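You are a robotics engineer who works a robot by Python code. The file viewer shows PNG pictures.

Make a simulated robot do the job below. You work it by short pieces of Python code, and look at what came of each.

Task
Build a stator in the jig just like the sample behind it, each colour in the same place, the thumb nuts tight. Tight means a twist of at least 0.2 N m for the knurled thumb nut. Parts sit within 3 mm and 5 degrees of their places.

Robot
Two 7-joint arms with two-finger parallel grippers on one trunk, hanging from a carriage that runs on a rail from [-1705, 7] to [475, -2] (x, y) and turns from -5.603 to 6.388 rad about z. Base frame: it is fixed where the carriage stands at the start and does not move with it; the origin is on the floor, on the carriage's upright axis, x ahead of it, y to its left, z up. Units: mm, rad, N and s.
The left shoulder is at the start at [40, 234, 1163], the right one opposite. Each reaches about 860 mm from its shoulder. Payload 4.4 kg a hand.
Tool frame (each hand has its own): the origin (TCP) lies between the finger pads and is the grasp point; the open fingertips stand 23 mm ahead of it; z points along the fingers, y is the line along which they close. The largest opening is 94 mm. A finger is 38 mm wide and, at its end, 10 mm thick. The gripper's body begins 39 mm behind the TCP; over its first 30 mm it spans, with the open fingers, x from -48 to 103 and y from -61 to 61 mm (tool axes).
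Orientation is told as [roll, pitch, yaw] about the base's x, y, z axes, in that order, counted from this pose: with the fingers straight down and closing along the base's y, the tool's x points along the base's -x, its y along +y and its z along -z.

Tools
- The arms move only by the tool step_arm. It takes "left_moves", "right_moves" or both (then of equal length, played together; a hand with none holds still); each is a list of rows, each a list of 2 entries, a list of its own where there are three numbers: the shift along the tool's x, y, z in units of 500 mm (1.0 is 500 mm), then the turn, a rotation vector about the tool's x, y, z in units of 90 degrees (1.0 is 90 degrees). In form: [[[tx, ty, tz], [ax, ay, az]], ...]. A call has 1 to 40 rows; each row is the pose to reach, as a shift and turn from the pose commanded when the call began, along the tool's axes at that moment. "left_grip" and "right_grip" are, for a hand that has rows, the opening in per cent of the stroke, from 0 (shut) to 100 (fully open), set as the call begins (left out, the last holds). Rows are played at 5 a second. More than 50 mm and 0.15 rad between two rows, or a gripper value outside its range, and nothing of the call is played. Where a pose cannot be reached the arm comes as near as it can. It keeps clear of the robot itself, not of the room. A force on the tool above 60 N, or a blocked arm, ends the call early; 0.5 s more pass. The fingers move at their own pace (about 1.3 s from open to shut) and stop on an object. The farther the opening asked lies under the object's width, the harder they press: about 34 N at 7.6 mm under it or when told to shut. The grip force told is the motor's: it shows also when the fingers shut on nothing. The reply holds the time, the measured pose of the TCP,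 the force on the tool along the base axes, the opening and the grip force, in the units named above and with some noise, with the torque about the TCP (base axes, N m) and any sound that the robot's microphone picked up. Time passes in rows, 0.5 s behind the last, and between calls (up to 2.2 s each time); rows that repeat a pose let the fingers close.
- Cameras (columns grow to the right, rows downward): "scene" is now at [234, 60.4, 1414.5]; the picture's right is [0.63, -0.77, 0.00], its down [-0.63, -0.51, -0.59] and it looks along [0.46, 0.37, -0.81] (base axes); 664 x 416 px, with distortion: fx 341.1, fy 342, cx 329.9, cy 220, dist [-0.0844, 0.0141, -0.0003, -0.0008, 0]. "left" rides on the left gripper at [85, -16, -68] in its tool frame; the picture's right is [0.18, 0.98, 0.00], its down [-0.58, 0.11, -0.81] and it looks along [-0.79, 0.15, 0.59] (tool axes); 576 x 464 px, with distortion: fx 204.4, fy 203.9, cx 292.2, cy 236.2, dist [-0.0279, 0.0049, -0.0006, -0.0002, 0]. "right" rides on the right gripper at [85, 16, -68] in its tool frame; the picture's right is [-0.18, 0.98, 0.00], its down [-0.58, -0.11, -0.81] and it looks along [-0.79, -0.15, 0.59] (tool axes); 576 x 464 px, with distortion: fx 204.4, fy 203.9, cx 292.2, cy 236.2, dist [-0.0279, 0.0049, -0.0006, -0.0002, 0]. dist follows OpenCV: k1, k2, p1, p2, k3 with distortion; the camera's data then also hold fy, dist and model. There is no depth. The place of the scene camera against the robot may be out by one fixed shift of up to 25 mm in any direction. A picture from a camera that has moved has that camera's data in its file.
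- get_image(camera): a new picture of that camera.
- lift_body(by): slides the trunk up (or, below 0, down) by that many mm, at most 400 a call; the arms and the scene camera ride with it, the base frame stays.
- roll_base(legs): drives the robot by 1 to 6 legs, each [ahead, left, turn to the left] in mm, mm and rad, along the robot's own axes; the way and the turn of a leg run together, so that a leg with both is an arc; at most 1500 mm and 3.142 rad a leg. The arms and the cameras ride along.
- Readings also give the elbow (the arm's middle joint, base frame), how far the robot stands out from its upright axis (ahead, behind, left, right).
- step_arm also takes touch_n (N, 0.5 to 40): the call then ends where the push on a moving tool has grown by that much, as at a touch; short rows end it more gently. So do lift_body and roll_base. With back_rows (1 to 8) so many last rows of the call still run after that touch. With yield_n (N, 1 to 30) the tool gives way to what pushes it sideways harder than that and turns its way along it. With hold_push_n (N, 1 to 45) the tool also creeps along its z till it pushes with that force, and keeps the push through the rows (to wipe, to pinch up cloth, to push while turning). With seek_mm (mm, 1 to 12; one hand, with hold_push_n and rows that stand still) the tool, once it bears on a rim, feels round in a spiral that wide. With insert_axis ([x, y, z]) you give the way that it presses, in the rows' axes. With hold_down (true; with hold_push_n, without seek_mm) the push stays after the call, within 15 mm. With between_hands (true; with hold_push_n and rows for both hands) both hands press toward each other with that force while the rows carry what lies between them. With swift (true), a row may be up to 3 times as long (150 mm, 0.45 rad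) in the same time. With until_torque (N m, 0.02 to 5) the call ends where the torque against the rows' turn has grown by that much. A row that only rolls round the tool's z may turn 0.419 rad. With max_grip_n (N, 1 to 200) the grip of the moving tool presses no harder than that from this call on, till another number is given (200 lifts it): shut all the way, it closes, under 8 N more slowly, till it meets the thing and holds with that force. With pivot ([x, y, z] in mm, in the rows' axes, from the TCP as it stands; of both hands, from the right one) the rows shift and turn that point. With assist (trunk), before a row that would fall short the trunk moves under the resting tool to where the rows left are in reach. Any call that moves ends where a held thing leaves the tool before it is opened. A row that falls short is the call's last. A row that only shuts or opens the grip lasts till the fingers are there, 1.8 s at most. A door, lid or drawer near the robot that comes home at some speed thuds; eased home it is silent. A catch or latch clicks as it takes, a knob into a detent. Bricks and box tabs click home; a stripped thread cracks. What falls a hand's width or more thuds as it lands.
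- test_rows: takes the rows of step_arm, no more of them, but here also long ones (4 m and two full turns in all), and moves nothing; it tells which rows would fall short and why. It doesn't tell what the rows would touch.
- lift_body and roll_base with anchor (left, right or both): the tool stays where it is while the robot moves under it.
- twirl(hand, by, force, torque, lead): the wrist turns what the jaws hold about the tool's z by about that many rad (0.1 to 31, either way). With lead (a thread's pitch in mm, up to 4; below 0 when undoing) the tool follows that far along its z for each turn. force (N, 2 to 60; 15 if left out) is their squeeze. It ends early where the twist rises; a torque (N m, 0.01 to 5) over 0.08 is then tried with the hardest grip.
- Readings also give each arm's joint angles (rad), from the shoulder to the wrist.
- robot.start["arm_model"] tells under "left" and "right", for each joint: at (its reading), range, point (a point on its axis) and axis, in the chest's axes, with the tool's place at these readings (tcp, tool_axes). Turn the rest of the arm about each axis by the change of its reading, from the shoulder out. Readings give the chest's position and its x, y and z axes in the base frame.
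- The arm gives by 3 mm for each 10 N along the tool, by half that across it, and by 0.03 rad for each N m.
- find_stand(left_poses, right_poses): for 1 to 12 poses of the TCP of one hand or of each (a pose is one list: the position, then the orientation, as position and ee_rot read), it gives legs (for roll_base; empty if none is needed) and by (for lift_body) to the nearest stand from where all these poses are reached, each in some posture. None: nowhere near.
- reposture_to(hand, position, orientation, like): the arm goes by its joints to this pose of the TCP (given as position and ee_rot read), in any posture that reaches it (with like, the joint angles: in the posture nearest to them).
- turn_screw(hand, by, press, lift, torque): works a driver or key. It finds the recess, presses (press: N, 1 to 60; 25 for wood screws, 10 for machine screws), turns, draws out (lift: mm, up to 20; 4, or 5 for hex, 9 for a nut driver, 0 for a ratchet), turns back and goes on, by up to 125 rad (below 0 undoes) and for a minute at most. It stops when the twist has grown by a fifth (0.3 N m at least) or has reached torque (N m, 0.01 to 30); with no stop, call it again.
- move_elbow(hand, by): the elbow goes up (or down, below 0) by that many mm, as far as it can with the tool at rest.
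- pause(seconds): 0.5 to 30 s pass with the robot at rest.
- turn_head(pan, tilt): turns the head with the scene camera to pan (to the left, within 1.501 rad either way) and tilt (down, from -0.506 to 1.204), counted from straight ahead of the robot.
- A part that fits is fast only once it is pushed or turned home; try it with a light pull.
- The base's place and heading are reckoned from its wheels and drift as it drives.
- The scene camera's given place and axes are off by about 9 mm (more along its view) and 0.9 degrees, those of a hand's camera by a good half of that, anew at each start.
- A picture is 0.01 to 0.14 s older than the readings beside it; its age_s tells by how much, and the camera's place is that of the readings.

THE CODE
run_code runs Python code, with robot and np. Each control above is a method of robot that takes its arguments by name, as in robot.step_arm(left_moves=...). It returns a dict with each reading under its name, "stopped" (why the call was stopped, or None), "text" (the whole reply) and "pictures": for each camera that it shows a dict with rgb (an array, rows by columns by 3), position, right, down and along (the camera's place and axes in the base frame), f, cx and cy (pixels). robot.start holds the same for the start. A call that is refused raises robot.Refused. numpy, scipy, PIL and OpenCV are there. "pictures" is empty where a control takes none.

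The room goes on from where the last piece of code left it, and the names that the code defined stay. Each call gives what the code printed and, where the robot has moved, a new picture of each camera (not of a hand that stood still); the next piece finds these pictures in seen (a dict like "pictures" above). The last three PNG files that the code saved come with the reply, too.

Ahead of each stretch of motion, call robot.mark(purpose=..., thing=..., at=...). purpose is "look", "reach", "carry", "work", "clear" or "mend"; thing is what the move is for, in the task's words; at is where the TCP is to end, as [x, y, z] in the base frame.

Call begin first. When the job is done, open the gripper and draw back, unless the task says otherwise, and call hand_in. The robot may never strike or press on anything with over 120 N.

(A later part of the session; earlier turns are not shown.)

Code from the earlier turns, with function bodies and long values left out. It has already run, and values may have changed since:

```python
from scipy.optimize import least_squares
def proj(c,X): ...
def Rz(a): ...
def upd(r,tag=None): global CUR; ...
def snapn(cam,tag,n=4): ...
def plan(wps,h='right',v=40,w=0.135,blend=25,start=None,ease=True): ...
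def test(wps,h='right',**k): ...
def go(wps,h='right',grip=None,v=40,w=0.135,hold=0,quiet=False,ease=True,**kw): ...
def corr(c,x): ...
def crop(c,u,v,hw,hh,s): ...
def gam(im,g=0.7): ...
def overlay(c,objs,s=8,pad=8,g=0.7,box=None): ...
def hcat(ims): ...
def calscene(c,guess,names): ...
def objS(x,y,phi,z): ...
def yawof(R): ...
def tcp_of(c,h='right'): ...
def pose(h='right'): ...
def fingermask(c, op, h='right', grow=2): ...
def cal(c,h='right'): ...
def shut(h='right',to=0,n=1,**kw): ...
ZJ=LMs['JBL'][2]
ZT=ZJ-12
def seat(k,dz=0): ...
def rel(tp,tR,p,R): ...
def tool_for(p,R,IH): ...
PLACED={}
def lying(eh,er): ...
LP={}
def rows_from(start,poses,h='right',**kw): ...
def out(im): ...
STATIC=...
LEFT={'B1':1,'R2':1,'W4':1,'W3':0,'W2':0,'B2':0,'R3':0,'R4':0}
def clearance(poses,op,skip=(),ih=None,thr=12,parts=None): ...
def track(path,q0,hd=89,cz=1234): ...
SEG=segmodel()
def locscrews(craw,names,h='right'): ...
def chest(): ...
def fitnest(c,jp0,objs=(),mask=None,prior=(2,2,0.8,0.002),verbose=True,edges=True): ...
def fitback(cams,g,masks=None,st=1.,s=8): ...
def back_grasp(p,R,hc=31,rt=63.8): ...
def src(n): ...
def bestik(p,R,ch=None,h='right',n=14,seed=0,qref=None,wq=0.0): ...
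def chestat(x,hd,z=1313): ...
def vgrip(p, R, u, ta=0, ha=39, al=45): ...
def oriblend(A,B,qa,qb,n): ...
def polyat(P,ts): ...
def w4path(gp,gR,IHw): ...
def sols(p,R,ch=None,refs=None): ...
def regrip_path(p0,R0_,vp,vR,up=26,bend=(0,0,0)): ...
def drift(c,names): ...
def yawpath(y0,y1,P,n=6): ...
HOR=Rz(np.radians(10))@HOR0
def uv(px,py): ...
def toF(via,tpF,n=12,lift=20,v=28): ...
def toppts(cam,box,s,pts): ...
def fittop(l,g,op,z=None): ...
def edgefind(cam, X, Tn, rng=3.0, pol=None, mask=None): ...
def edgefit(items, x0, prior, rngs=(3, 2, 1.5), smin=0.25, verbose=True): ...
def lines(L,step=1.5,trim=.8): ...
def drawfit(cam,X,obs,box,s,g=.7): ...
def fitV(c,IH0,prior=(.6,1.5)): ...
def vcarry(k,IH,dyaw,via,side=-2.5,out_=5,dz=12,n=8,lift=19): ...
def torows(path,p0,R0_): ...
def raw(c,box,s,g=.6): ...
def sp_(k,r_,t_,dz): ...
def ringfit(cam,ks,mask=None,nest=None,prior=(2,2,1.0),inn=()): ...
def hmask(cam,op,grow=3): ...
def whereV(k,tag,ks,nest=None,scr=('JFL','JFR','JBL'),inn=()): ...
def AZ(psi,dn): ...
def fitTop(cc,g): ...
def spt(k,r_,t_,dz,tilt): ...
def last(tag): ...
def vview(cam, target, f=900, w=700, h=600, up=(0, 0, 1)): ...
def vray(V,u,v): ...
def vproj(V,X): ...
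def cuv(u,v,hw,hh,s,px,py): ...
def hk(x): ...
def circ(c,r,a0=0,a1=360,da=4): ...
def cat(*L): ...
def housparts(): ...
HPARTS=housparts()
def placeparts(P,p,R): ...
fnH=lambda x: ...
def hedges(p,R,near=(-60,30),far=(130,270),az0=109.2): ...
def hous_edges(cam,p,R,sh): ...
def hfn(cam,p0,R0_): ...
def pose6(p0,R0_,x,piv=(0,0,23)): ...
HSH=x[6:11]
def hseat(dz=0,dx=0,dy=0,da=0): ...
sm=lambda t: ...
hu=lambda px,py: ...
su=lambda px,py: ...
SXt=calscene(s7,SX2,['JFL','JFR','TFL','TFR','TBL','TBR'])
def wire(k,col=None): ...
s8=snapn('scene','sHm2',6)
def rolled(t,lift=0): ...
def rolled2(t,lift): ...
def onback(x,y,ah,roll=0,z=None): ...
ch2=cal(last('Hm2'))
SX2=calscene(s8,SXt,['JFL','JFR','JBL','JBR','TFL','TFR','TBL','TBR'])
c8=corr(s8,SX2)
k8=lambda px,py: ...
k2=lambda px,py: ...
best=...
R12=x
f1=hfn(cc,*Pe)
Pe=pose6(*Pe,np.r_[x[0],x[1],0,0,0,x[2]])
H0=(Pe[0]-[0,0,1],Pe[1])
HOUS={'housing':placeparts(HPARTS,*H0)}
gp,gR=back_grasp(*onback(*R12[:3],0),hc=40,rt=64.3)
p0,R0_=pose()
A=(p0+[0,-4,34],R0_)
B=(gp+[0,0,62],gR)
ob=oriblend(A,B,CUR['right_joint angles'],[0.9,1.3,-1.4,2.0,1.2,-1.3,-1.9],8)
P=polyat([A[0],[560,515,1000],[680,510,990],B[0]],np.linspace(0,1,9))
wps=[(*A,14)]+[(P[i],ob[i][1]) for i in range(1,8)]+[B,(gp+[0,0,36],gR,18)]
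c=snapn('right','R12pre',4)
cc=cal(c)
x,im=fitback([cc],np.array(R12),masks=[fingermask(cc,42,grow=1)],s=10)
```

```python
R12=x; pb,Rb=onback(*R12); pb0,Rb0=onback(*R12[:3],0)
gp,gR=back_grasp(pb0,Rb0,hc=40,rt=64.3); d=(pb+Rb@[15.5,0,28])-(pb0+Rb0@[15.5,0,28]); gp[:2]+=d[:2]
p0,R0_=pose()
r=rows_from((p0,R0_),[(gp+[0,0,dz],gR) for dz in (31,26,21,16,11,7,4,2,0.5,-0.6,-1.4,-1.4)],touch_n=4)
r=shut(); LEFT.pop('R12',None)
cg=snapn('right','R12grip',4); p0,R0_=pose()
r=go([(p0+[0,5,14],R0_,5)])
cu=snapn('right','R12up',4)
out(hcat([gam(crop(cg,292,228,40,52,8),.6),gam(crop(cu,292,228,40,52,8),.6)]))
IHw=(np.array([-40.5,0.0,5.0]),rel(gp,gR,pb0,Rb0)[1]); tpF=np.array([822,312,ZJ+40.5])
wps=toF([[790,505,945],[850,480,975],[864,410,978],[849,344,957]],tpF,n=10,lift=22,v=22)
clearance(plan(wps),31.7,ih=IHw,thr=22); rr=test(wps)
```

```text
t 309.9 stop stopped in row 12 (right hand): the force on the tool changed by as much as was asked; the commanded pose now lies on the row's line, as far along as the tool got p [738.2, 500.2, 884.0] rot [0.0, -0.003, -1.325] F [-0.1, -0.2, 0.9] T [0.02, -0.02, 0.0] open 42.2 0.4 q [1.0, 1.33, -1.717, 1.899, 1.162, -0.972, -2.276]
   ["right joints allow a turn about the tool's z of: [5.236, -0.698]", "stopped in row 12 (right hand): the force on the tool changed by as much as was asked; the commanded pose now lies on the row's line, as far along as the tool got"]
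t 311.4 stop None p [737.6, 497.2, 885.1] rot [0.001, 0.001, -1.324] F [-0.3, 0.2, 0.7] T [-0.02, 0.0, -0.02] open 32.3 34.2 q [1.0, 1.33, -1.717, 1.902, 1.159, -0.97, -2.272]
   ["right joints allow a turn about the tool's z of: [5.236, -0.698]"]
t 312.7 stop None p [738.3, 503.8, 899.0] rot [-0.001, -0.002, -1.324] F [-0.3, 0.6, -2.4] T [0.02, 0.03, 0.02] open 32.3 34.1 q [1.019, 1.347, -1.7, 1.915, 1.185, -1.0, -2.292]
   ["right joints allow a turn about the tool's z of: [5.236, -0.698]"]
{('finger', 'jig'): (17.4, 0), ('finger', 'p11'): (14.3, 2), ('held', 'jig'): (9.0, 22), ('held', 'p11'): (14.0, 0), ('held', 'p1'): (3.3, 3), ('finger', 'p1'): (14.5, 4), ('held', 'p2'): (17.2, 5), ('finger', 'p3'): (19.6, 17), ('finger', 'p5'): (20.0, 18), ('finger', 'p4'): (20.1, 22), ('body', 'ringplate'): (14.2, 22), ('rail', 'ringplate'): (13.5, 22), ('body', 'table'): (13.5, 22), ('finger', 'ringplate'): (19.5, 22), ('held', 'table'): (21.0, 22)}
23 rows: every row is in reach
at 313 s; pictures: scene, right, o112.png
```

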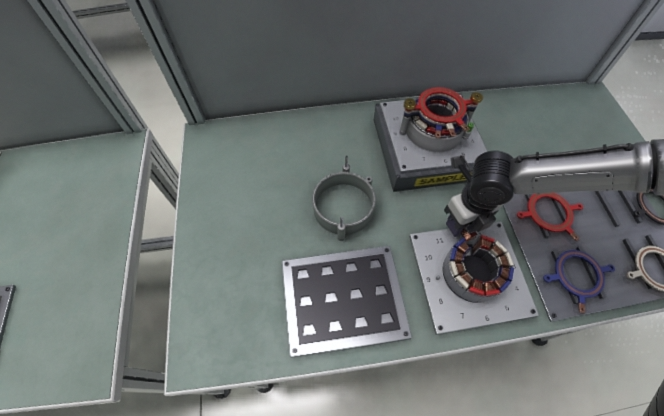

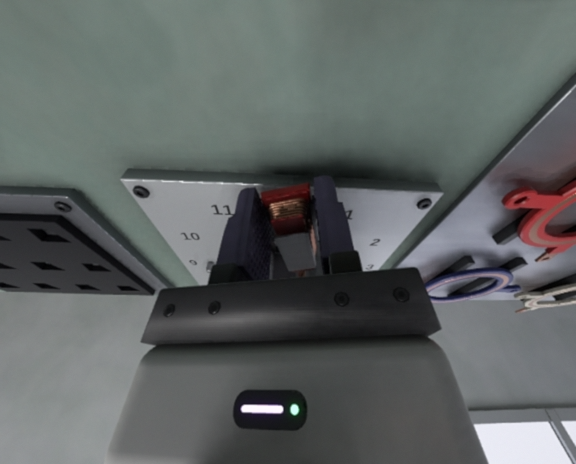

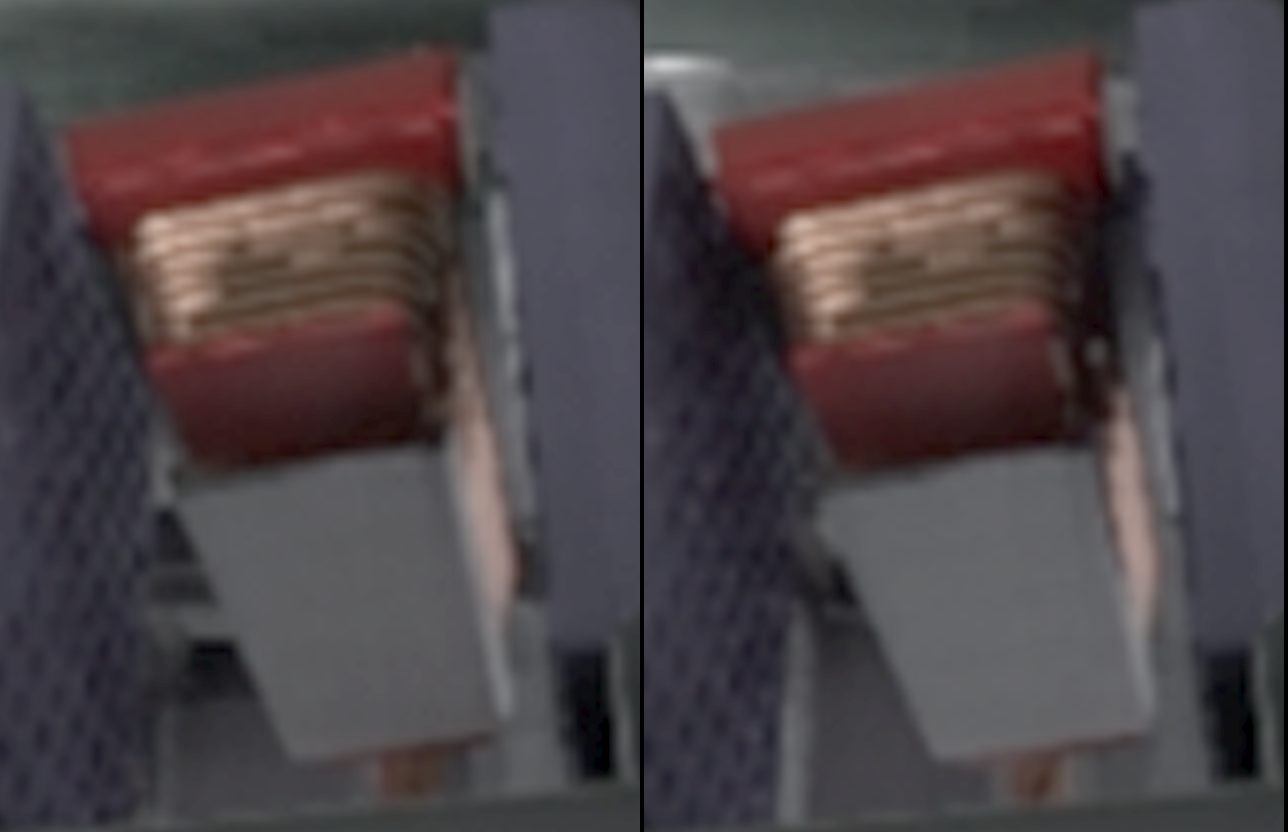

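```python
def toF(via,tpF,n=12,lift=(4,0,20),v=28):
    p0,R0_=pose(); A=(p0+lift,R0_); B=(tpF+[0,0,28],HOR)
    ob=oriblend(A,B,CUR['right_joint angles'],[0.2,1.3,-1.9,1.97,-1.5,-1.6,-0.55],n)
    P=polyat([A[0]]+via+[B[0]],np.linspace(0,1,n+1))
    return [(A[0],R0_,9)]+[(P[i],ob[i][1],min(v,10+4*i)) for i in range(1,n)]+[(B[0],HOR,v),(tpF+[0,0,9],HOR,12)]
wps=toF([[790,533,945],[850,500,978],[868,420,982],[851,346,958]],tpF,n=10,lift=(0,22,18),v=22)
cl=clearance(plan(wps),31.7,ih=IHw,thr=20); rr=test(wps)
if 'every' in rr['text'] and min(v[0] for k,v in cl.items() if k[1][0]=='p')>12:
    robot.mark(purpose='mend',thing='red segment: stand it upright',at=list(tpF))
    r=go(wps); c=snapn('right','F4',4)
    out(hcat([gam(crop(cu,292,228,40,52,8),.6),gam(crop(c,292,228,40,52,8),.7)]))
```

```text
{('finger', 'jig'): (16.1, 0), ('finger', 'p11'): (17.0, 0), ('held', 'jig'): (9.0, 24), ('held', 'p11'): (14.1, 0), ('held', 'p1'): (8.7, 0), ('cam', 'sample'): (12.3, 4), ('finger', 'p5'): (20.0, 20), ('body', 'ringplate'): (14.2, 24), ('rail', 'ringplate'): (13.5, 24), ('body', 'table'): (13.5, 24), ('finger', 'ringplate'): (19.5, 24)}
25 rows: every row is in reach
at 313 s; pictures: scene
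```

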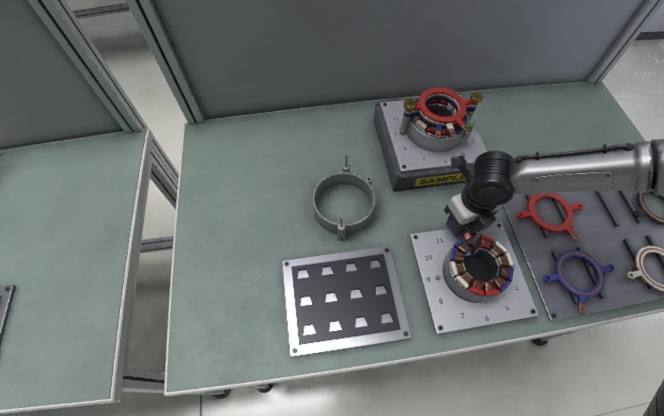

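```python
wps=toF([[790,528,948],[850,498,978],[868,420,982],[851,346,958]],tpF,n=10,lift=(0,18,20),v=22)
robot.mark(purpose='mend',thing='red segment: stand it upright',at=list(tpF))
r=go(wps); c=snapn('right','F4',4)
out(hcat([gam(crop(cu,292,228,40,52,8),.6),gam(crop(c,292,228,40,52,8),.7)]))
```

```text
t 315.4 stop stopped in row 12 (right hand): the held thing left the tool; the commanded pose is now the measured one p [823.6, 510.1, 965.4] rot [0.6, 0.205, -1.283] F [1.0, -0.7, -0.4] T [0.02, 0.02, 0.04] open 0.0 24.7 q [1.04, 1.464, -1.707, 2.115, 0.625, -1.456, -2.021]
   ["right joints allow a turn about the tool's z of: [5.061, -0.873]", 'stopped in row 12 (right hand): the held thing left the tool; the commanded pose is now the measured one']
at 315 s; pictures: scene, right, o113.png
```

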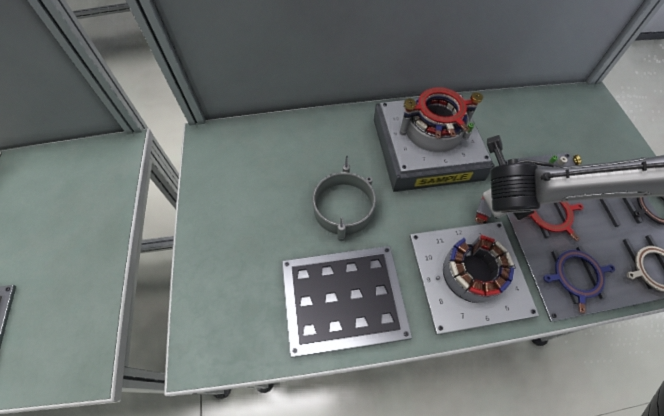

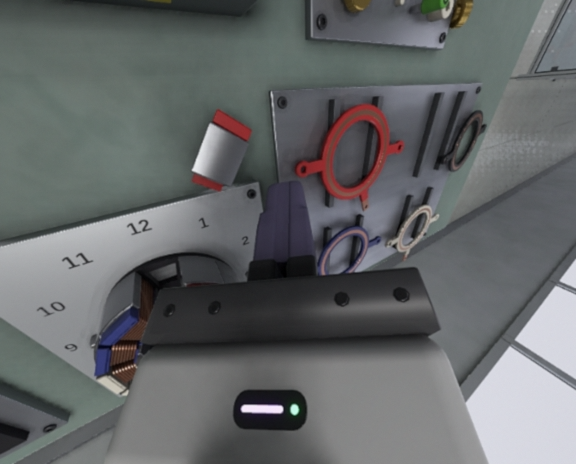

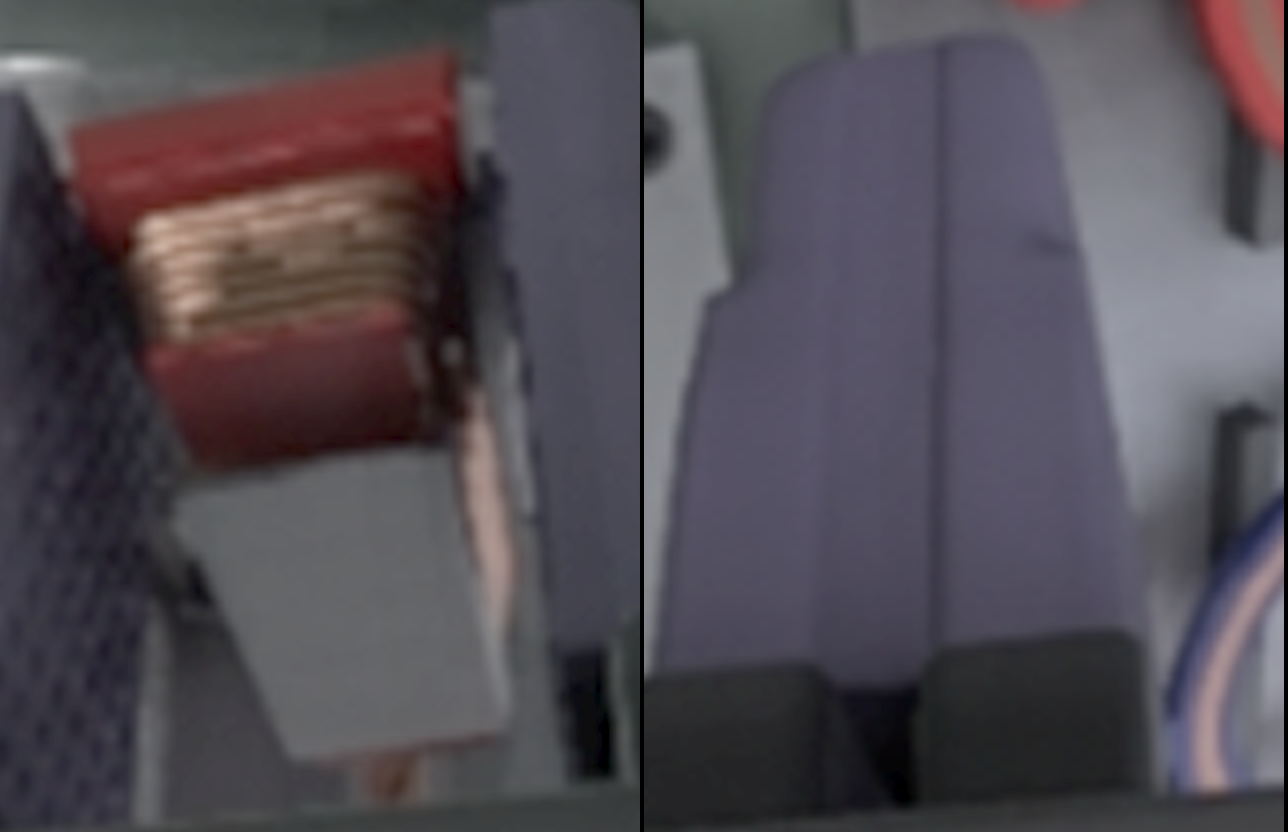

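```python
c=snapn('right','drop4',5); s10=snapn('scene','sdrop4',5); l=locscrews(c,['JBR','GBL','NFL']); cc=cal(l)
im,V4=vview(cc,[815,535,870],f=1700,w=700,h=800,up=(0,1,0)); out(hcat([gam(im,.7),gam(crop(s10,484,218,22,22,18),.7)]))
```

```text
screws shift [ 0.68 -0.78  0.91] [ 0.03 -0.06 -0.18 -0.07  0.06  0.06]
at 315 s; pictures: o114.png
```

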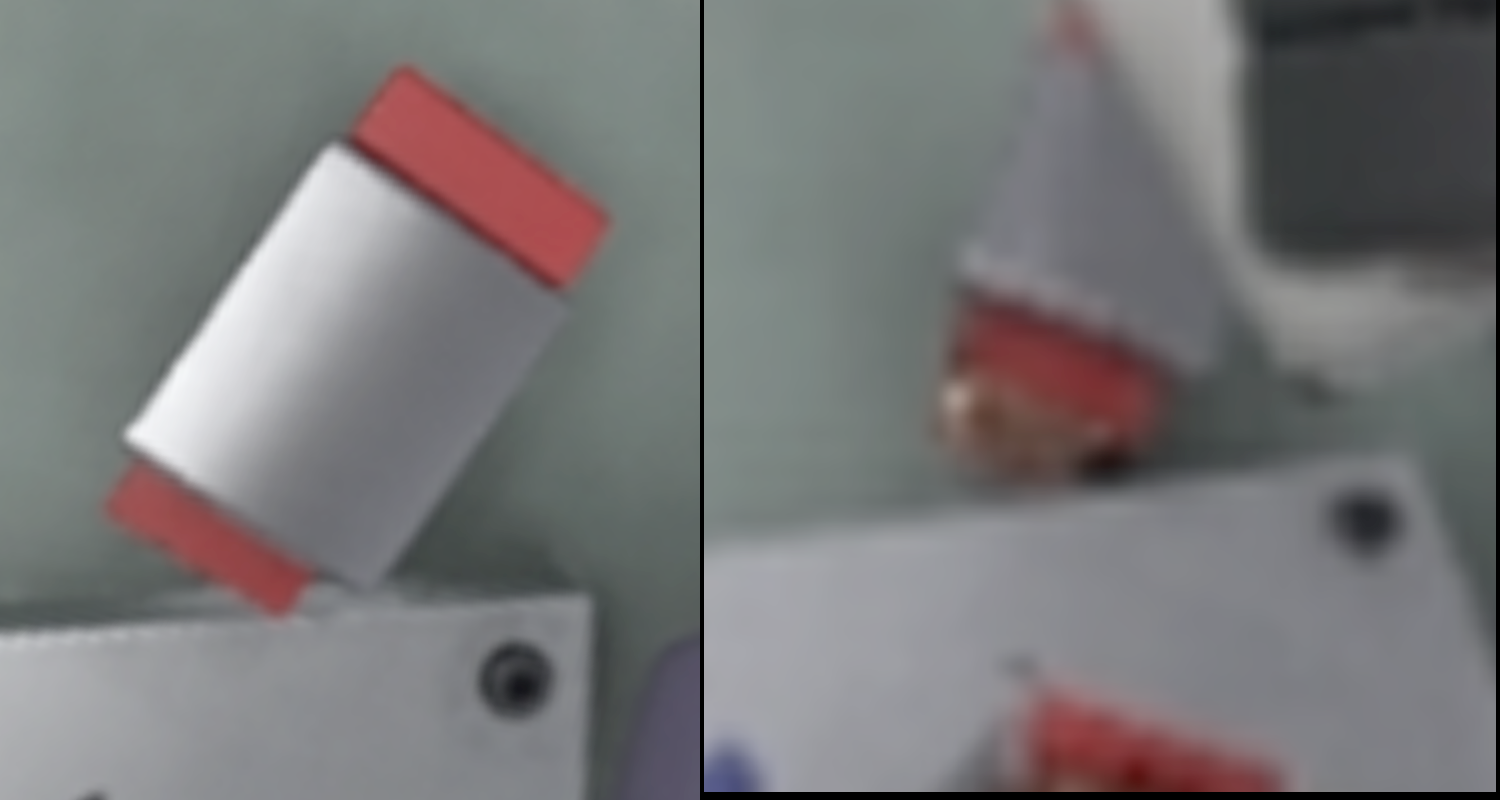

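```python
def onface(x,y,ah):
    eh=np.array([np.cos(np.radians(ah)),np.sin(np.radians(ah)),0]); R=lying(eh,[0,0,1]); return np.array([x,y,ZT+14.6])-R@[3,0,28],R
kv=lambda u,v:proj(cc,vray(V4,u,v)[0]+vray(V4,u,v)[1]*100)
pts=[((62.3,13.9,57.3),(405,62)),((62.3,-13.9,57.3),(613,224)),((62.5,15.9,47.4),(335,136)),((62.5,-15.9,47.4),(572,310)),((62.5,15.9,8.1),(122,438)),((62.5,-15.9,8.1),(368,590)),((55.9,12.4,0),(103,510)),((55.9,-12.4,0),(282,620))]
for sg in(1,-1):
    f=lambda x:np.concatenate([proj(cc,onface(*x)[0]+onface(*x)[1]@(np.array(X)*[1,sg,1]-[47,0,0]))-kv(*u) for X,u in pts])
    s=least_squares(f,[815,535,58]); print(sg,s.x,np.abs(s.fun).mean())
    if np.abs(s.fun).mean()<1.5: RF=s.x
pf,Rf=onface(*RF); LP['R12']=(pf,Rf); LEFT['R12']=0
def face_grasp(p,R,g,hm=33,rlow=40,camtop=True):
    # tangential grip from the outer side, hand leaning g degrees to the top end; finger's mid line crosses the yoke's edge at h=hm
    er,et,eh=R.T; a=np.radians(g); z=-(er*np.cos(a)+eh*np.sin(a)); x=eh*np.cos(a)-er*np.sin(a)
    e=p+er*15.5+eh*hm; d=((62.5-rlow)-19*np.sin(a))/np.cos(a); tcp=e+z*(d-23)
    if not camtop: x=-x
    return tcp,np.c_[x,np.cross(z,x),z]
for g in (0,15,25,35,45):
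    for ct in (True,False):
        gg=face_grasp(pf,Rf,g,hm=36,camtop=ct); print(g,ct,gg[0]); clearance([gg],42,skip=('R12',),thr=15)
```

```text
1 [816.23 537.28  58.15] 25.511013021570506
-1 [813.82 539.72  53.93] 0.4933185303352703
0 True [818.53 546.18 877.31]
{('finger', 'table'): (4.6, 0), ('finger', 'jig'): (6.2, 0), ('finger', 'ringplate'): (14.8, 0)}
0 False [818.53 546.18 877.31]
{('finger', 'table'): (4.6, 0), ('finger', 'jig'): (6.2, 0), ('finger', 'ringplate'): (14.8, 0), ('cam', 'p1'): (14.7, 0)}
15 True [819.26 547.19 881.45]
{('finger', 'table'): (4.6, 0), ('finger', 'jig'): (2.9, 0), ('finger', 'ringplate'): (13.6, 0), ('body', 'sample'): (14.0, 0)}
15 False [819.26 547.19 881.45]
{('finger', 'table'): (4.6, 0), ('finger', 'jig'): (2.9, 0), ('finger', 'ringplate'): (13.6, 0), ('body', 'sample'): (8.2, 0)}
25 True [820.28 548.58 883.19]
{('finger', 'table'): (4.6, 0), ('finger', 'jig'): (6.9, 0), ('finger', 'ringplate'): (12.8, 0), ('rail', 'sample'): (8.6, 0), ('body', 'sample'): (6.1, 0), ('cam', 'small'): (2.6, 0)}
25 False [820.28 548.58 883.19]
{('finger', 'table'): (4.6, 0), ('finger', 'jig'): (6.9, 0), ('finger', 'ringplate'): (12.8, 0), ('rail', 'sample'): (8.6, 0), ('body', 'sample'): (-1.1, 0)}
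35 True [821.51 550.28 884.05]
{('finger', 'table'): (4.6, 0), ('finger', 'jig'): (9.6, 0), ('finger', 'ringplate'): (10.3, 0), ('rail', 'sample'): (1.4, 0), ('body', 'sample'): (-1.7, 0), ('cam', 'small'): (-15.3, 0)}
35 False [821.51 550.28 884.05]
{('finger', 'table'): (4.6, 0), ('finger', 'jig'): (9.6, 0), ('finger', 'ringplate'): (10.3, 0), ('rail', 'sample'): (1.4, 0), ('body', 'sample'): (-7.1, 0)}
45 True [822.77 552.   884.01]
{('finger', 'table'): (4.6, 0), ('finger', 'jig'): (10.6, 0), ('finger', 'ringplate'): (9.3, 0), ('rail', 'sample'): (-4.4, 0), ('body', 'sample'): (-8.2, 0), ('cam', 'table'): (2.7, 0), ('cam', 'small'): (-16.0, 0)}
45 False [822.77 552.   884.01]
{('finger', 'table'): (4.6, 0), ('finger', 'jig'): (10.6, 0), ('finger', 'ringplate'): (9.3, 0), ('rail', 'sample'): (-4.4, 0), ('body', 'sample'): (-15.5, 0), ('body', 'small'): (12.4, 0)}
at 315 s; pictures: none, as the robot has not moved
```

```python
gg=face_grasp(pf,Rf,20,hm=38,rlow=42); IHf=rel(*gg,pf,Rf); print(gg[0],IHf[0]); clearance([gg],42,skip=('R12',),thr=15)
print('pick'); sols(*gg,refs=[[1.0,1.4,-1.7,2,1.8,-1.1,-1.5]])
for org,psi in(((830,470),120),((832,472),128),((822,316),100)):
    S=objS(*org,psi+180,ZJ)[1:]; T=tool_for(*S,IHf); print(org,psi,T[0]); clearance([T],42,skip=('R12',),thr=20)
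    sols(*T,refs=[[0.3,1.5,-1.9,2.0,-1.5,-1.0,-0.5],[0.9,1.5,-2.2,2.0,-1.2,-1.0,-0.8]])
    for u in(-1,):
        v=vgrip(*S,u,0,38); print('  V',u); clearance([v],40,skip=('R12',),thr=20); sols(*v,refs=[[0.6,1.4,-1.5,2.2,0.6,-1.7,-0.2]])
for u in(1,-1):
    print('pocket',u); sols(*vgrip(*seat(12,5),u,0,38),refs=[[0.6,1.4,-1.5,2.0,0.9,-1.7,-0.2] if u>0 else [0.6,1.5,-1.3,1.9,2.3,-1,1.5]])
```

```text
[821.34 550.04 884.42] [-30.41   0.    35.66]
{('finger', 'table'): (6.6, 0), ('finger', 'jig'): (7.6, 0), ('finger', 'ringplate'): (11.6, 0), ('rail', 'sample'): (10.4, 0), ('body', 'sample'): (9.9, 0), ('cam', 'small'): (11.2, 0)}
pick
   0.0 0.82 [ 0.98  1.32 -1.64  1.42  1.87 -1.08 -2.18]
(830, 470) 120 [841.56 449.99 902.48]
{('finger', 'jig'): (15.0, 0), ('finger', 'ringplate'): (8.1, 0), ('finger', 'p1'): (17.5, 0), ('finger', 'p2'): (18.1, 0), ('finger', 'p3'): (15.1, 0), ('rail', 'jig'): (17.7, 0), ('rail', 'ringplate'): (19.7, 0), ('rail', 'p2'): (19.2, 0), ('rail', 'p3'): (15.6, 0), ('rail', 'p4'): (16.5, 0), ('body', 'jig'): (14.5, 0), ('body', 'ringplate'): (4.5, 0), ('body', 'p4'): (19.6, 0)}
   0.0 0.66 [ 0.42  1.54 -1.78  1.86 -1.5  -1.   -0.34]
   0.0 0.59 [ 0.61  1.54 -1.97  1.86 -1.49 -1.01 -0.34]
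  V -1
{('finger', 'p2'): (18.3, 0), ('finger', 'p3'): (15.3, 0), ('rail', 'p1'): (19.6, 0), ('rail', 'p2'): (19.6, 0), ('rail', 'p3'): (19.6, 0), ('body', 'p1'): (15.3, 0), ('body', 'p2'): (15.3, 0), ('body', 'p3'): (15.3, 0), ('body', 'p4'): (15.4, 0)}
   0.0 0.37 [ 1.09  1.39 -1.97  2.15  0.45 -1.59 -0.53]
(832, 472) 128 [846.23 453.79 902.48]
{('finger', 'jig'): (15.0, 0), ('finger', 'ringplate'): (7.9, 0), ('finger', 'p3'): (18.9, 0), ('rail', 'ringplate'): (19.7, 0), ('body', 'jig'): (14.5, 0), ('body', 'ringplate'): (4.5, 0)}
   0.0 0.73 [ 0.43  1.55 -1.77  1.79 -1.7  -0.95 -0.2 ]
   0.0 0.59 [ 0.63  1.55 -1.97  1.79 -1.7  -0.95 -0.2 ]
  V -1
{('finger', 'p2'): (18.3, 0), ('finger', 'p3'): (18.6, 0), ('rail', 'p1'): (19.6, 0), ('rail', 'p2'): (19.6, 0), ('rail', 'p3'): (19.6, 0), ('body', 'p1'): (15.3, 0), ('body', 'p2'): (15.3, 0), ('body', 'p3'): (15.3, 0), ('body', 'p4'): (15.7, 0)}
   0.0 0.35 [ 0.94  1.43 -1.84  2.17  0.33 -1.53 -0.65]
(822, 316) 100 [826.01 293.24 902.48]
{('finger', 'jig'): (15.0, 0), ('finger', 'ringplate'): (12.9, 0)}
   0.0 0.38 [-0.55  1.4  -1.14  2.13 -1.31 -1.5  -0.68]
   0.0 0.38 [-0.4   1.41 -1.31  2.13 -1.3  -1.53 -0.67]
  V -1
{('finger', 'p5'): (12.2, 0), ('finger', 'p4'): (11.3, 0), ('rail', 'p6'): (19.6, 0), ('rail', 'p5'): (19.6, 0), ('rail', 'p4'): (19.6, 0), ('body', 'p6'): (15.3, 0), ('body', 'p5'): (15.3, 0)}
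   0.0 0.11 [ 0.88  1.36 -2.01  2.4   0.56 -1.83  0.04]
pocket 1
   0.0 0.23 [ 1.31  1.07 -2.11  2.06  1.05 -1.77  0.03]
pocket -1
   0.0 0.32 [ 1.11  1.59 -1.97  1.93  2.54 -0.47  1.31]
at 315 s; pictures: none, as the robot has not moved
```

```python
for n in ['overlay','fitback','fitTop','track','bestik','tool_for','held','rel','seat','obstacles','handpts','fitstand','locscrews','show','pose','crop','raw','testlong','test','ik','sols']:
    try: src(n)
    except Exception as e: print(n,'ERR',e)
cs=snapn('scene','s315',3); cr=snapn('right','r315',3)
out(hcat([raw(cs,(0,0,664,416),2,.8)]))
out(raw(cr,(0,0,576,464),2,.8))
```

```text
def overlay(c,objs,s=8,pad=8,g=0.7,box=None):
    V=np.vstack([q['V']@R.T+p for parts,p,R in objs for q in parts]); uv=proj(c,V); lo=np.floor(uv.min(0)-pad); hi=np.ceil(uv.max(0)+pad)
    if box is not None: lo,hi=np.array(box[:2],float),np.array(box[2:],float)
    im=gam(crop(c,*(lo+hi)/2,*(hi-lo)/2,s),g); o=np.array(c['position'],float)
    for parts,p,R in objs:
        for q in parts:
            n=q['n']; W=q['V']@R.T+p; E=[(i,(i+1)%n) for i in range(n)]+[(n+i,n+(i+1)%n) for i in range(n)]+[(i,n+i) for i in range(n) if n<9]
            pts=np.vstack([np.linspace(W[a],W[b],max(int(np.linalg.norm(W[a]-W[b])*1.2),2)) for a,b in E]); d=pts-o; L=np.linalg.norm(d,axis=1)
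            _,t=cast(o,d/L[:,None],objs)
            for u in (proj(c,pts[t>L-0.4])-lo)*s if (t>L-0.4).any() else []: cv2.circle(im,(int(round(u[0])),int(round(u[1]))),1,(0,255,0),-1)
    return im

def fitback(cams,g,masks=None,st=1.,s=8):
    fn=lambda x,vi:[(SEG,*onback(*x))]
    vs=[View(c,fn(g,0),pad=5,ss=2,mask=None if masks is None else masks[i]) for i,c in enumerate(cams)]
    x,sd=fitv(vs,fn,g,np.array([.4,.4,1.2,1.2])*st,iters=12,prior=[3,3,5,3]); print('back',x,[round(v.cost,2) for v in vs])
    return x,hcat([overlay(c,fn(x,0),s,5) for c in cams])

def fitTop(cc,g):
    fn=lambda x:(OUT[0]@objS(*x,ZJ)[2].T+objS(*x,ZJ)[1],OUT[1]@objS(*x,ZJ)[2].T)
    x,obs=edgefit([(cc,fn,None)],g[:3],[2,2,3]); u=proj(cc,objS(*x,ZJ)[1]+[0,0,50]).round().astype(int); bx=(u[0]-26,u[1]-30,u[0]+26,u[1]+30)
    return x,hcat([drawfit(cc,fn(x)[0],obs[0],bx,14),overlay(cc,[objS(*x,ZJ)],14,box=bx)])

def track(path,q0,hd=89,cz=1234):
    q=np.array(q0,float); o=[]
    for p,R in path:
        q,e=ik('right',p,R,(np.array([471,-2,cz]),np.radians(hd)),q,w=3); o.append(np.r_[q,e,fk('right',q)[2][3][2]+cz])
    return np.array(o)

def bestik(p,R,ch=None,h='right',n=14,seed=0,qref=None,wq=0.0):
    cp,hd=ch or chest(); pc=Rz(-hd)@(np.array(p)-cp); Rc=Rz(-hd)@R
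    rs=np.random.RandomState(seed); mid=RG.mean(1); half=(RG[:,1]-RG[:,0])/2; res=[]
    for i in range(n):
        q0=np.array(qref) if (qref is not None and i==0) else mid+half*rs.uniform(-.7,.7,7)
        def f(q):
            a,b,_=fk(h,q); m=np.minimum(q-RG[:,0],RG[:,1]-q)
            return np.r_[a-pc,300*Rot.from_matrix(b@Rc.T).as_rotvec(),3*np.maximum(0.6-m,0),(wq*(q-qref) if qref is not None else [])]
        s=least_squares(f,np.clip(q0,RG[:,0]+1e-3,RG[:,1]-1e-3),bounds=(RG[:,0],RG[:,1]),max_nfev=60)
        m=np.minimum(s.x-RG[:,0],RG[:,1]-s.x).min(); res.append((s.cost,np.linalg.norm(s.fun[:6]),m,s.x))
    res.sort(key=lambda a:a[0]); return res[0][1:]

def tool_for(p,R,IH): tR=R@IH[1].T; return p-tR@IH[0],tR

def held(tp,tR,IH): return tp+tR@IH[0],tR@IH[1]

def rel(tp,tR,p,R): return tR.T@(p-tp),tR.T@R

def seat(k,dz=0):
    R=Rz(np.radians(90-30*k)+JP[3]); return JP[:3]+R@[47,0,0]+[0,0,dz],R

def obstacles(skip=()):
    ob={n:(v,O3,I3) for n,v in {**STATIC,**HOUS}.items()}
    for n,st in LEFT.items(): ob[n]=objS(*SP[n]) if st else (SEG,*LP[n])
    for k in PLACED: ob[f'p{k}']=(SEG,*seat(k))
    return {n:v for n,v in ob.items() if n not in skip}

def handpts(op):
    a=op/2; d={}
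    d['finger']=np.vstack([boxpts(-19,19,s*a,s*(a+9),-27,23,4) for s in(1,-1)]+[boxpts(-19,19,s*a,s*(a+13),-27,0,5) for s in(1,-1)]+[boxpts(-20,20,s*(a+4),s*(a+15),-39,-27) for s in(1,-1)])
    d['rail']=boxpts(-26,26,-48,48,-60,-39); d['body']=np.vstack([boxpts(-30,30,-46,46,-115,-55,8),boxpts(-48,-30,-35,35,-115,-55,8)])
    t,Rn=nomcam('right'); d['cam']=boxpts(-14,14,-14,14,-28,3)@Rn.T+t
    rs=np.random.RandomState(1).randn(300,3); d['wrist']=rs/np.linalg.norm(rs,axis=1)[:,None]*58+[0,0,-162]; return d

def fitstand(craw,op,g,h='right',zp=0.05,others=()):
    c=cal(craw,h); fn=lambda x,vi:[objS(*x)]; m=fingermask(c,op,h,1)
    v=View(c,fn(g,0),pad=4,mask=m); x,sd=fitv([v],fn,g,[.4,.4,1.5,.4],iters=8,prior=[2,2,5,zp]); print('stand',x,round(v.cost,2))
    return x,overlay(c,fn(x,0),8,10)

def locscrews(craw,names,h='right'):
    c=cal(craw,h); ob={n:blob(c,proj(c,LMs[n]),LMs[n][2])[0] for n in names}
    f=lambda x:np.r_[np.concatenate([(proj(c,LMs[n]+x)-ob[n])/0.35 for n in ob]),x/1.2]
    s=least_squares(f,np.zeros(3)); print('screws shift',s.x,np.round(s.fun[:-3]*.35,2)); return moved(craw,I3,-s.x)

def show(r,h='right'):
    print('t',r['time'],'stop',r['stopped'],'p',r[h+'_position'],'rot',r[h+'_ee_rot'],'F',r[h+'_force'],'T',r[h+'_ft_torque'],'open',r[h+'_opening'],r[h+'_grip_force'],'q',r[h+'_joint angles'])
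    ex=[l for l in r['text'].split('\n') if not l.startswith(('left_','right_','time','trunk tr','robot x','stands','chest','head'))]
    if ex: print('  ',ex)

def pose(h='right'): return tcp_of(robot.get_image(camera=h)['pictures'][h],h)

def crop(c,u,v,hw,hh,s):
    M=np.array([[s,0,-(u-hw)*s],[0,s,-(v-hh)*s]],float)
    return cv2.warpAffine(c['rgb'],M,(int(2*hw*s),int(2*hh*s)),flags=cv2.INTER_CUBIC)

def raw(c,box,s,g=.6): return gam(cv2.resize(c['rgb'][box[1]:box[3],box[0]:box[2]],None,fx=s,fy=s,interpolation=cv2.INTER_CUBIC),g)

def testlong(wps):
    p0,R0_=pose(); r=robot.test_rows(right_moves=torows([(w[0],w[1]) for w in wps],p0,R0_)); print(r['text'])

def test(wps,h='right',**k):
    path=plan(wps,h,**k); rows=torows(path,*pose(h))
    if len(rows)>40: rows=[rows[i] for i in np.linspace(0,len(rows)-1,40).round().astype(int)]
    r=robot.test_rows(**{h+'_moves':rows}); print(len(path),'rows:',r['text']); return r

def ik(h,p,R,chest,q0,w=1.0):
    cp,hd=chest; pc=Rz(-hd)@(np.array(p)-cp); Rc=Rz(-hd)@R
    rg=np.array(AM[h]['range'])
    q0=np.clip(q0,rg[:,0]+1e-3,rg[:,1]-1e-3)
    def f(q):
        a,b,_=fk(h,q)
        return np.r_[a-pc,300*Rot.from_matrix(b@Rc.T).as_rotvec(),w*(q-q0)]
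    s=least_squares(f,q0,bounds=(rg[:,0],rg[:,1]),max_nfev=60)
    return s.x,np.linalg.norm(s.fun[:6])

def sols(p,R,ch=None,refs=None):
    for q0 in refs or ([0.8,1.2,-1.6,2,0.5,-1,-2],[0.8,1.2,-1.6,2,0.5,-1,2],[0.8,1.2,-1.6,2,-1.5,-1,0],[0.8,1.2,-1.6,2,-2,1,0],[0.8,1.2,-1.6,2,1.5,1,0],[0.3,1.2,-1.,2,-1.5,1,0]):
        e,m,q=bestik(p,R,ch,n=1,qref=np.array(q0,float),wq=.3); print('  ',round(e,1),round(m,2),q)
at 315 s; pictures: o115.png, o116.png
```

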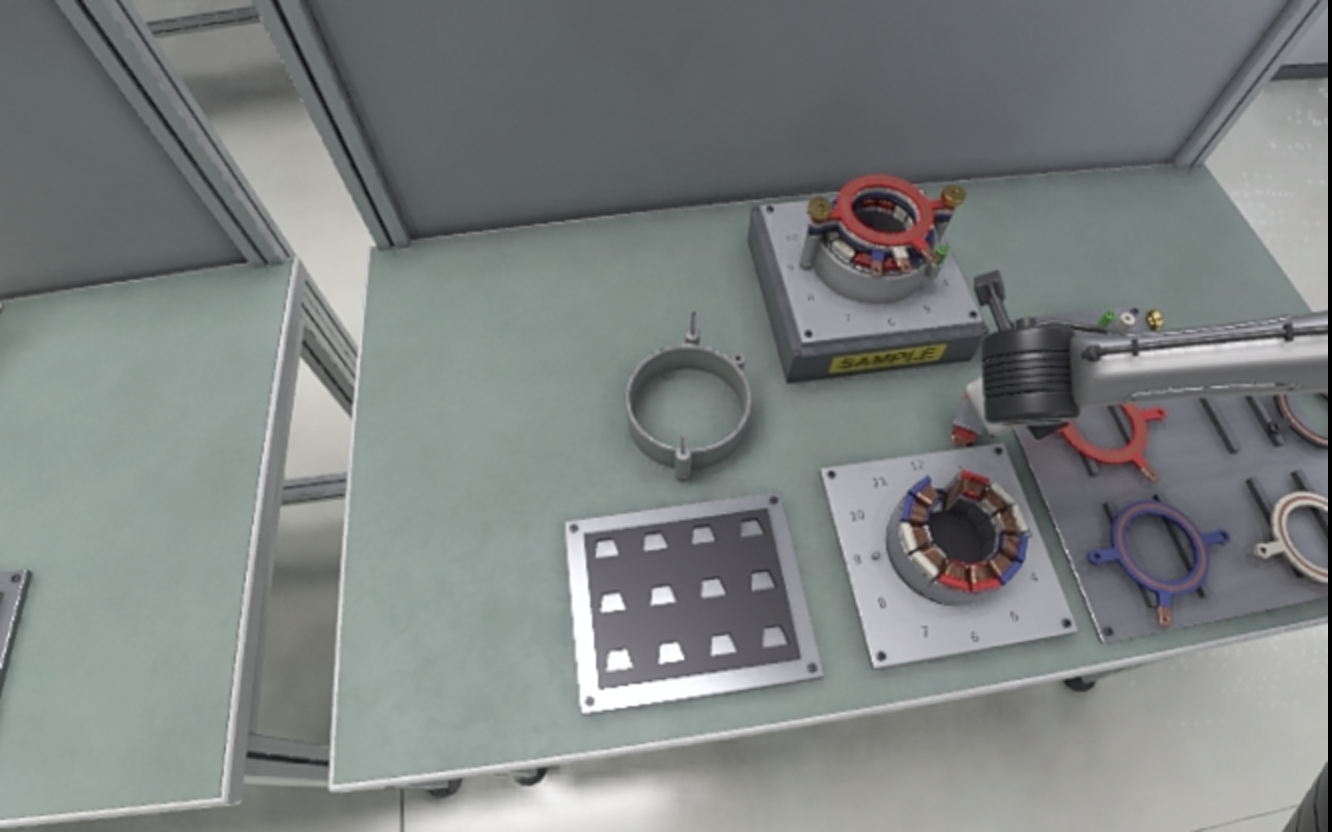

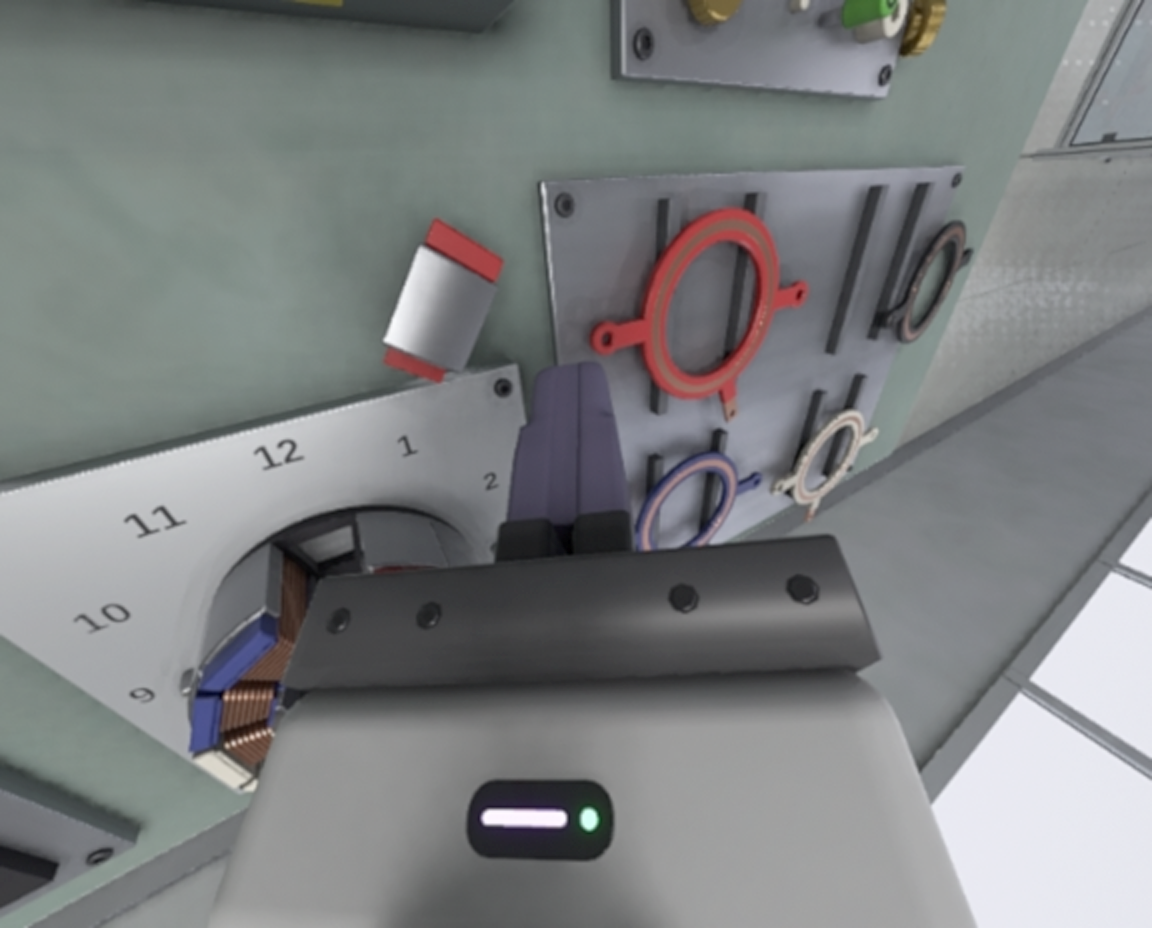

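```python
print(RF, LEFT, list(PLACED), list(STATIC), list(HOUS))
pf,Rf=onface(*RF); gg=face_grasp(pf,Rf,20,hm=38,rlow=42); IHf=rel(*gg,pf,Rf)
print(gg, IHf)
cc=cal(cr); out(overlay(cc,[(SEG,pf,Rf)],10,10))
p0,R0_=pose()
pre=(gg[0]-gg[1][:,2]*42,gg[1])
print(pre[0])
path=plan([pre,(gg[0],gg[1],12)])
clearance(path,44,skip=('R12',))
tr=track(path,CUR['right_joint angles'],hd=np.degrees(1.975),cz=chest()[0][2]); print(tr.round(2))
for q in SEG: print(q['V'].round(1).tolist())
```

```text
[813.82 539.72  53.93] {'R12': 0} [11, 10, 9, 8, 7, 6, 1, 5, 2, 3, 4] ['table', 'jig', 'tray', 'sample', 'ringplate', 'small', 'wall'] ['housing']
(array([821.34, 550.04, 884.42]), array([[ 0.55,  0.81, -0.2 ],
       [ 0.76, -0.59, -0.28],
       [-0.34,  0.  , -0.94]])) (array([-30.41,   0.  ,  35.66]), array([[-0.34,  0.  ,  0.94],
       [ 0.  ,  1.  ,  0.  ],
       [-0.94,  0.  , -0.34]]))
[829.79 561.65 923.89]
{('rail', 'sample'): (10.4, 14), ('finger', 'table'): (6.6, 14), ('finger', 'jig'): (7.2, 14), ('finger', 'ringplate'): (11.1, 13), ('body', 'sample'): (8.9, 13), ('cam', 'small'): (11.2, 14)}
[[   1.05    1.46   -1.7     2.1     0.67   -1.45   -2.02    0.   1270.68]
 [   1.06    1.46   -1.68    2.05    0.78   -1.41   -2.01    0.01 1270.92]
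 [   1.07    1.45   -1.66    1.99    0.9    -1.37   -2.01    0.01 1270.86]
 [   1.07    1.45   -1.65    1.93    1.03   -1.33   -2.02    0.01 1270.39]
 [   1.07    1.44   -1.63    1.86    1.15   -1.29   -2.03    0.01 1269.44]
 [   1.07    1.43   -1.62    1.79    1.28   -1.26   -2.04    0.01 1267.94]
 [   1.06    1.42   -1.61    1.72    1.4    -1.23   -2.06    0.01 1265.8 ]
 [   1.05    1.41   -1.6     1.65    1.53   -1.21   -2.09    0.01 1262.96]
 [   1.04    1.39   -1.59    1.57    1.66   -1.19   -2.12    0.01 1259.31]
 [   1.02    1.38   -1.58    1.49    1.79   -1.18   -2.15    0.01 1254.79]
 [   1.      1.36   -1.58    1.45    1.86   -1.17   -2.17    0.01 1250.2 ]
 [   0.98    1.35   -1.58    1.44    1.86   -1.14   -2.17    0.   1246.07]
 [   0.96    1.34   -1.59    1.43    1.86   -1.12   -2.17    0.   1241.77]
 [   0.95    1.32   -1.6     1.43    1.86   -1.1    -2.17    0.   1237.8 ]
 [   0.94    1.32   -1.6     1.42    1.86   -1.09   -2.17    0.   1236.32]]
[[8.9, -14.2, 8.1], [15.5, -15.9, 8.1], [17.0, -8.0, 8.1], [17.5, 0.0, 8.1], [17.0, 8.0, 8.1], [15.5, 15.9, 8.1], [8.9, 14.2, 8.1], [8.9, -14.2, 47.4], [15.5, -15.9, 47.4], [17.0, -8.0, 47.4], [17.5, 0.0, 47.4], [17.0, 8.0, 47.4], [15.5, 15.9, 47.4], [8.9, 14.2, 47.4]]
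[[-11.6, -9.1, 8.1], [-9.0, -9.4, 8.1], [-9.0, 9.4, 8.1], [-11.6, 9.1, 8.1], [-11.6, -9.1, 47.4], [-9.0, -9.4, 47.4], [-9.0, 9.4, 47.4], [-11.6, 9.1, 47.4]]
[[-7.5, -6.6, 1.0], [7.4, -10.6, 1.0], [7.4, 10.6, 1.0], [-7.5, 6.6, 1.0], [-7.5, -6.6, 53.8], [7.4, -10.6, 53.8], [7.4, 10.6, 53.8], [-7.5, 6.6, 53.8]]
[[-9.0, -7.9, 0.0], [-7.5, -8.2, 0.0], [-7.5, 8.2, 0.0], [-9.0, 7.9, 0.0], [-9.0, -7.9, 57.3], [-7.5, -8.2, 57.3], [-7.5, 8.2, 57.3], [-9.0, 7.9, 57.3]]
[[7.4, -12.1, 0.0], [8.9, -12.4, 0.0], [8.9, 12.4, 0.0], [7.4, 12.1, 0.0], [7.4, -12.1, 57.3], [8.9, -12.4, 57.3], [8.9, 12.4, 57.3], [7.4, 12.1, 57.3]]
[[8.9, -12.6, 47.4], [15.3, -13.9, 47.4], [15.3, 13.9, 47.4], [8.9, 12.6, 47.4], [8.9, -12.6, 57.3], [15.3, -13.9, 57.3], [15.3, 13.9, 57.3], [8.9, 12.6, 57.3]]
at 315 s; pictures: o117.png
```

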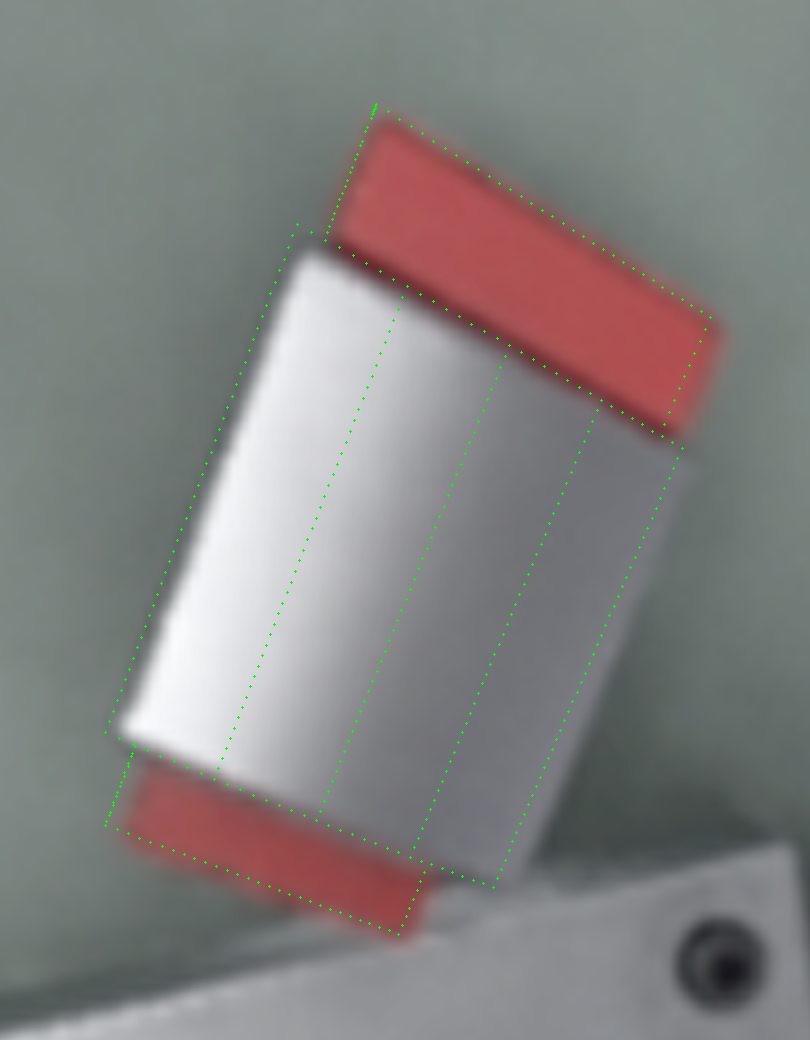

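```python
robot.mark(purpose='mend',thing='red segment for pocket 12',at=gg[0].tolist())
pre=(gg[0]-gg[1][:,2]*30,gg[1])
r=go([(gg[0]-gg[1][:,2]*44+[0,-4,0],gg[1]),(*pre,15)],grip=44)
c=snapn('right','preR12',5); cc=cal(c)
out(overlay(cc,[(SEG,pf,Rf)],8,22)); print(tcp_of(c)[0])
```

```text
t 318.0 stop None p [827.2, 556.9, 910.5] rot [0.002, -0.347, -2.199] F [0.1, 0.3, 0.1] T [0.03, 0.01, -0.01] open 43.8 0.0 q [0.962, 1.354, -1.557, 1.445, 1.852, -1.15, -2.169]
   ["right joints allow a turn about the tool's z of: [5.236, -0.698]"]
[828.76 557.65 910.85]
at 318 s; pictures: scene, right, o118.png
```

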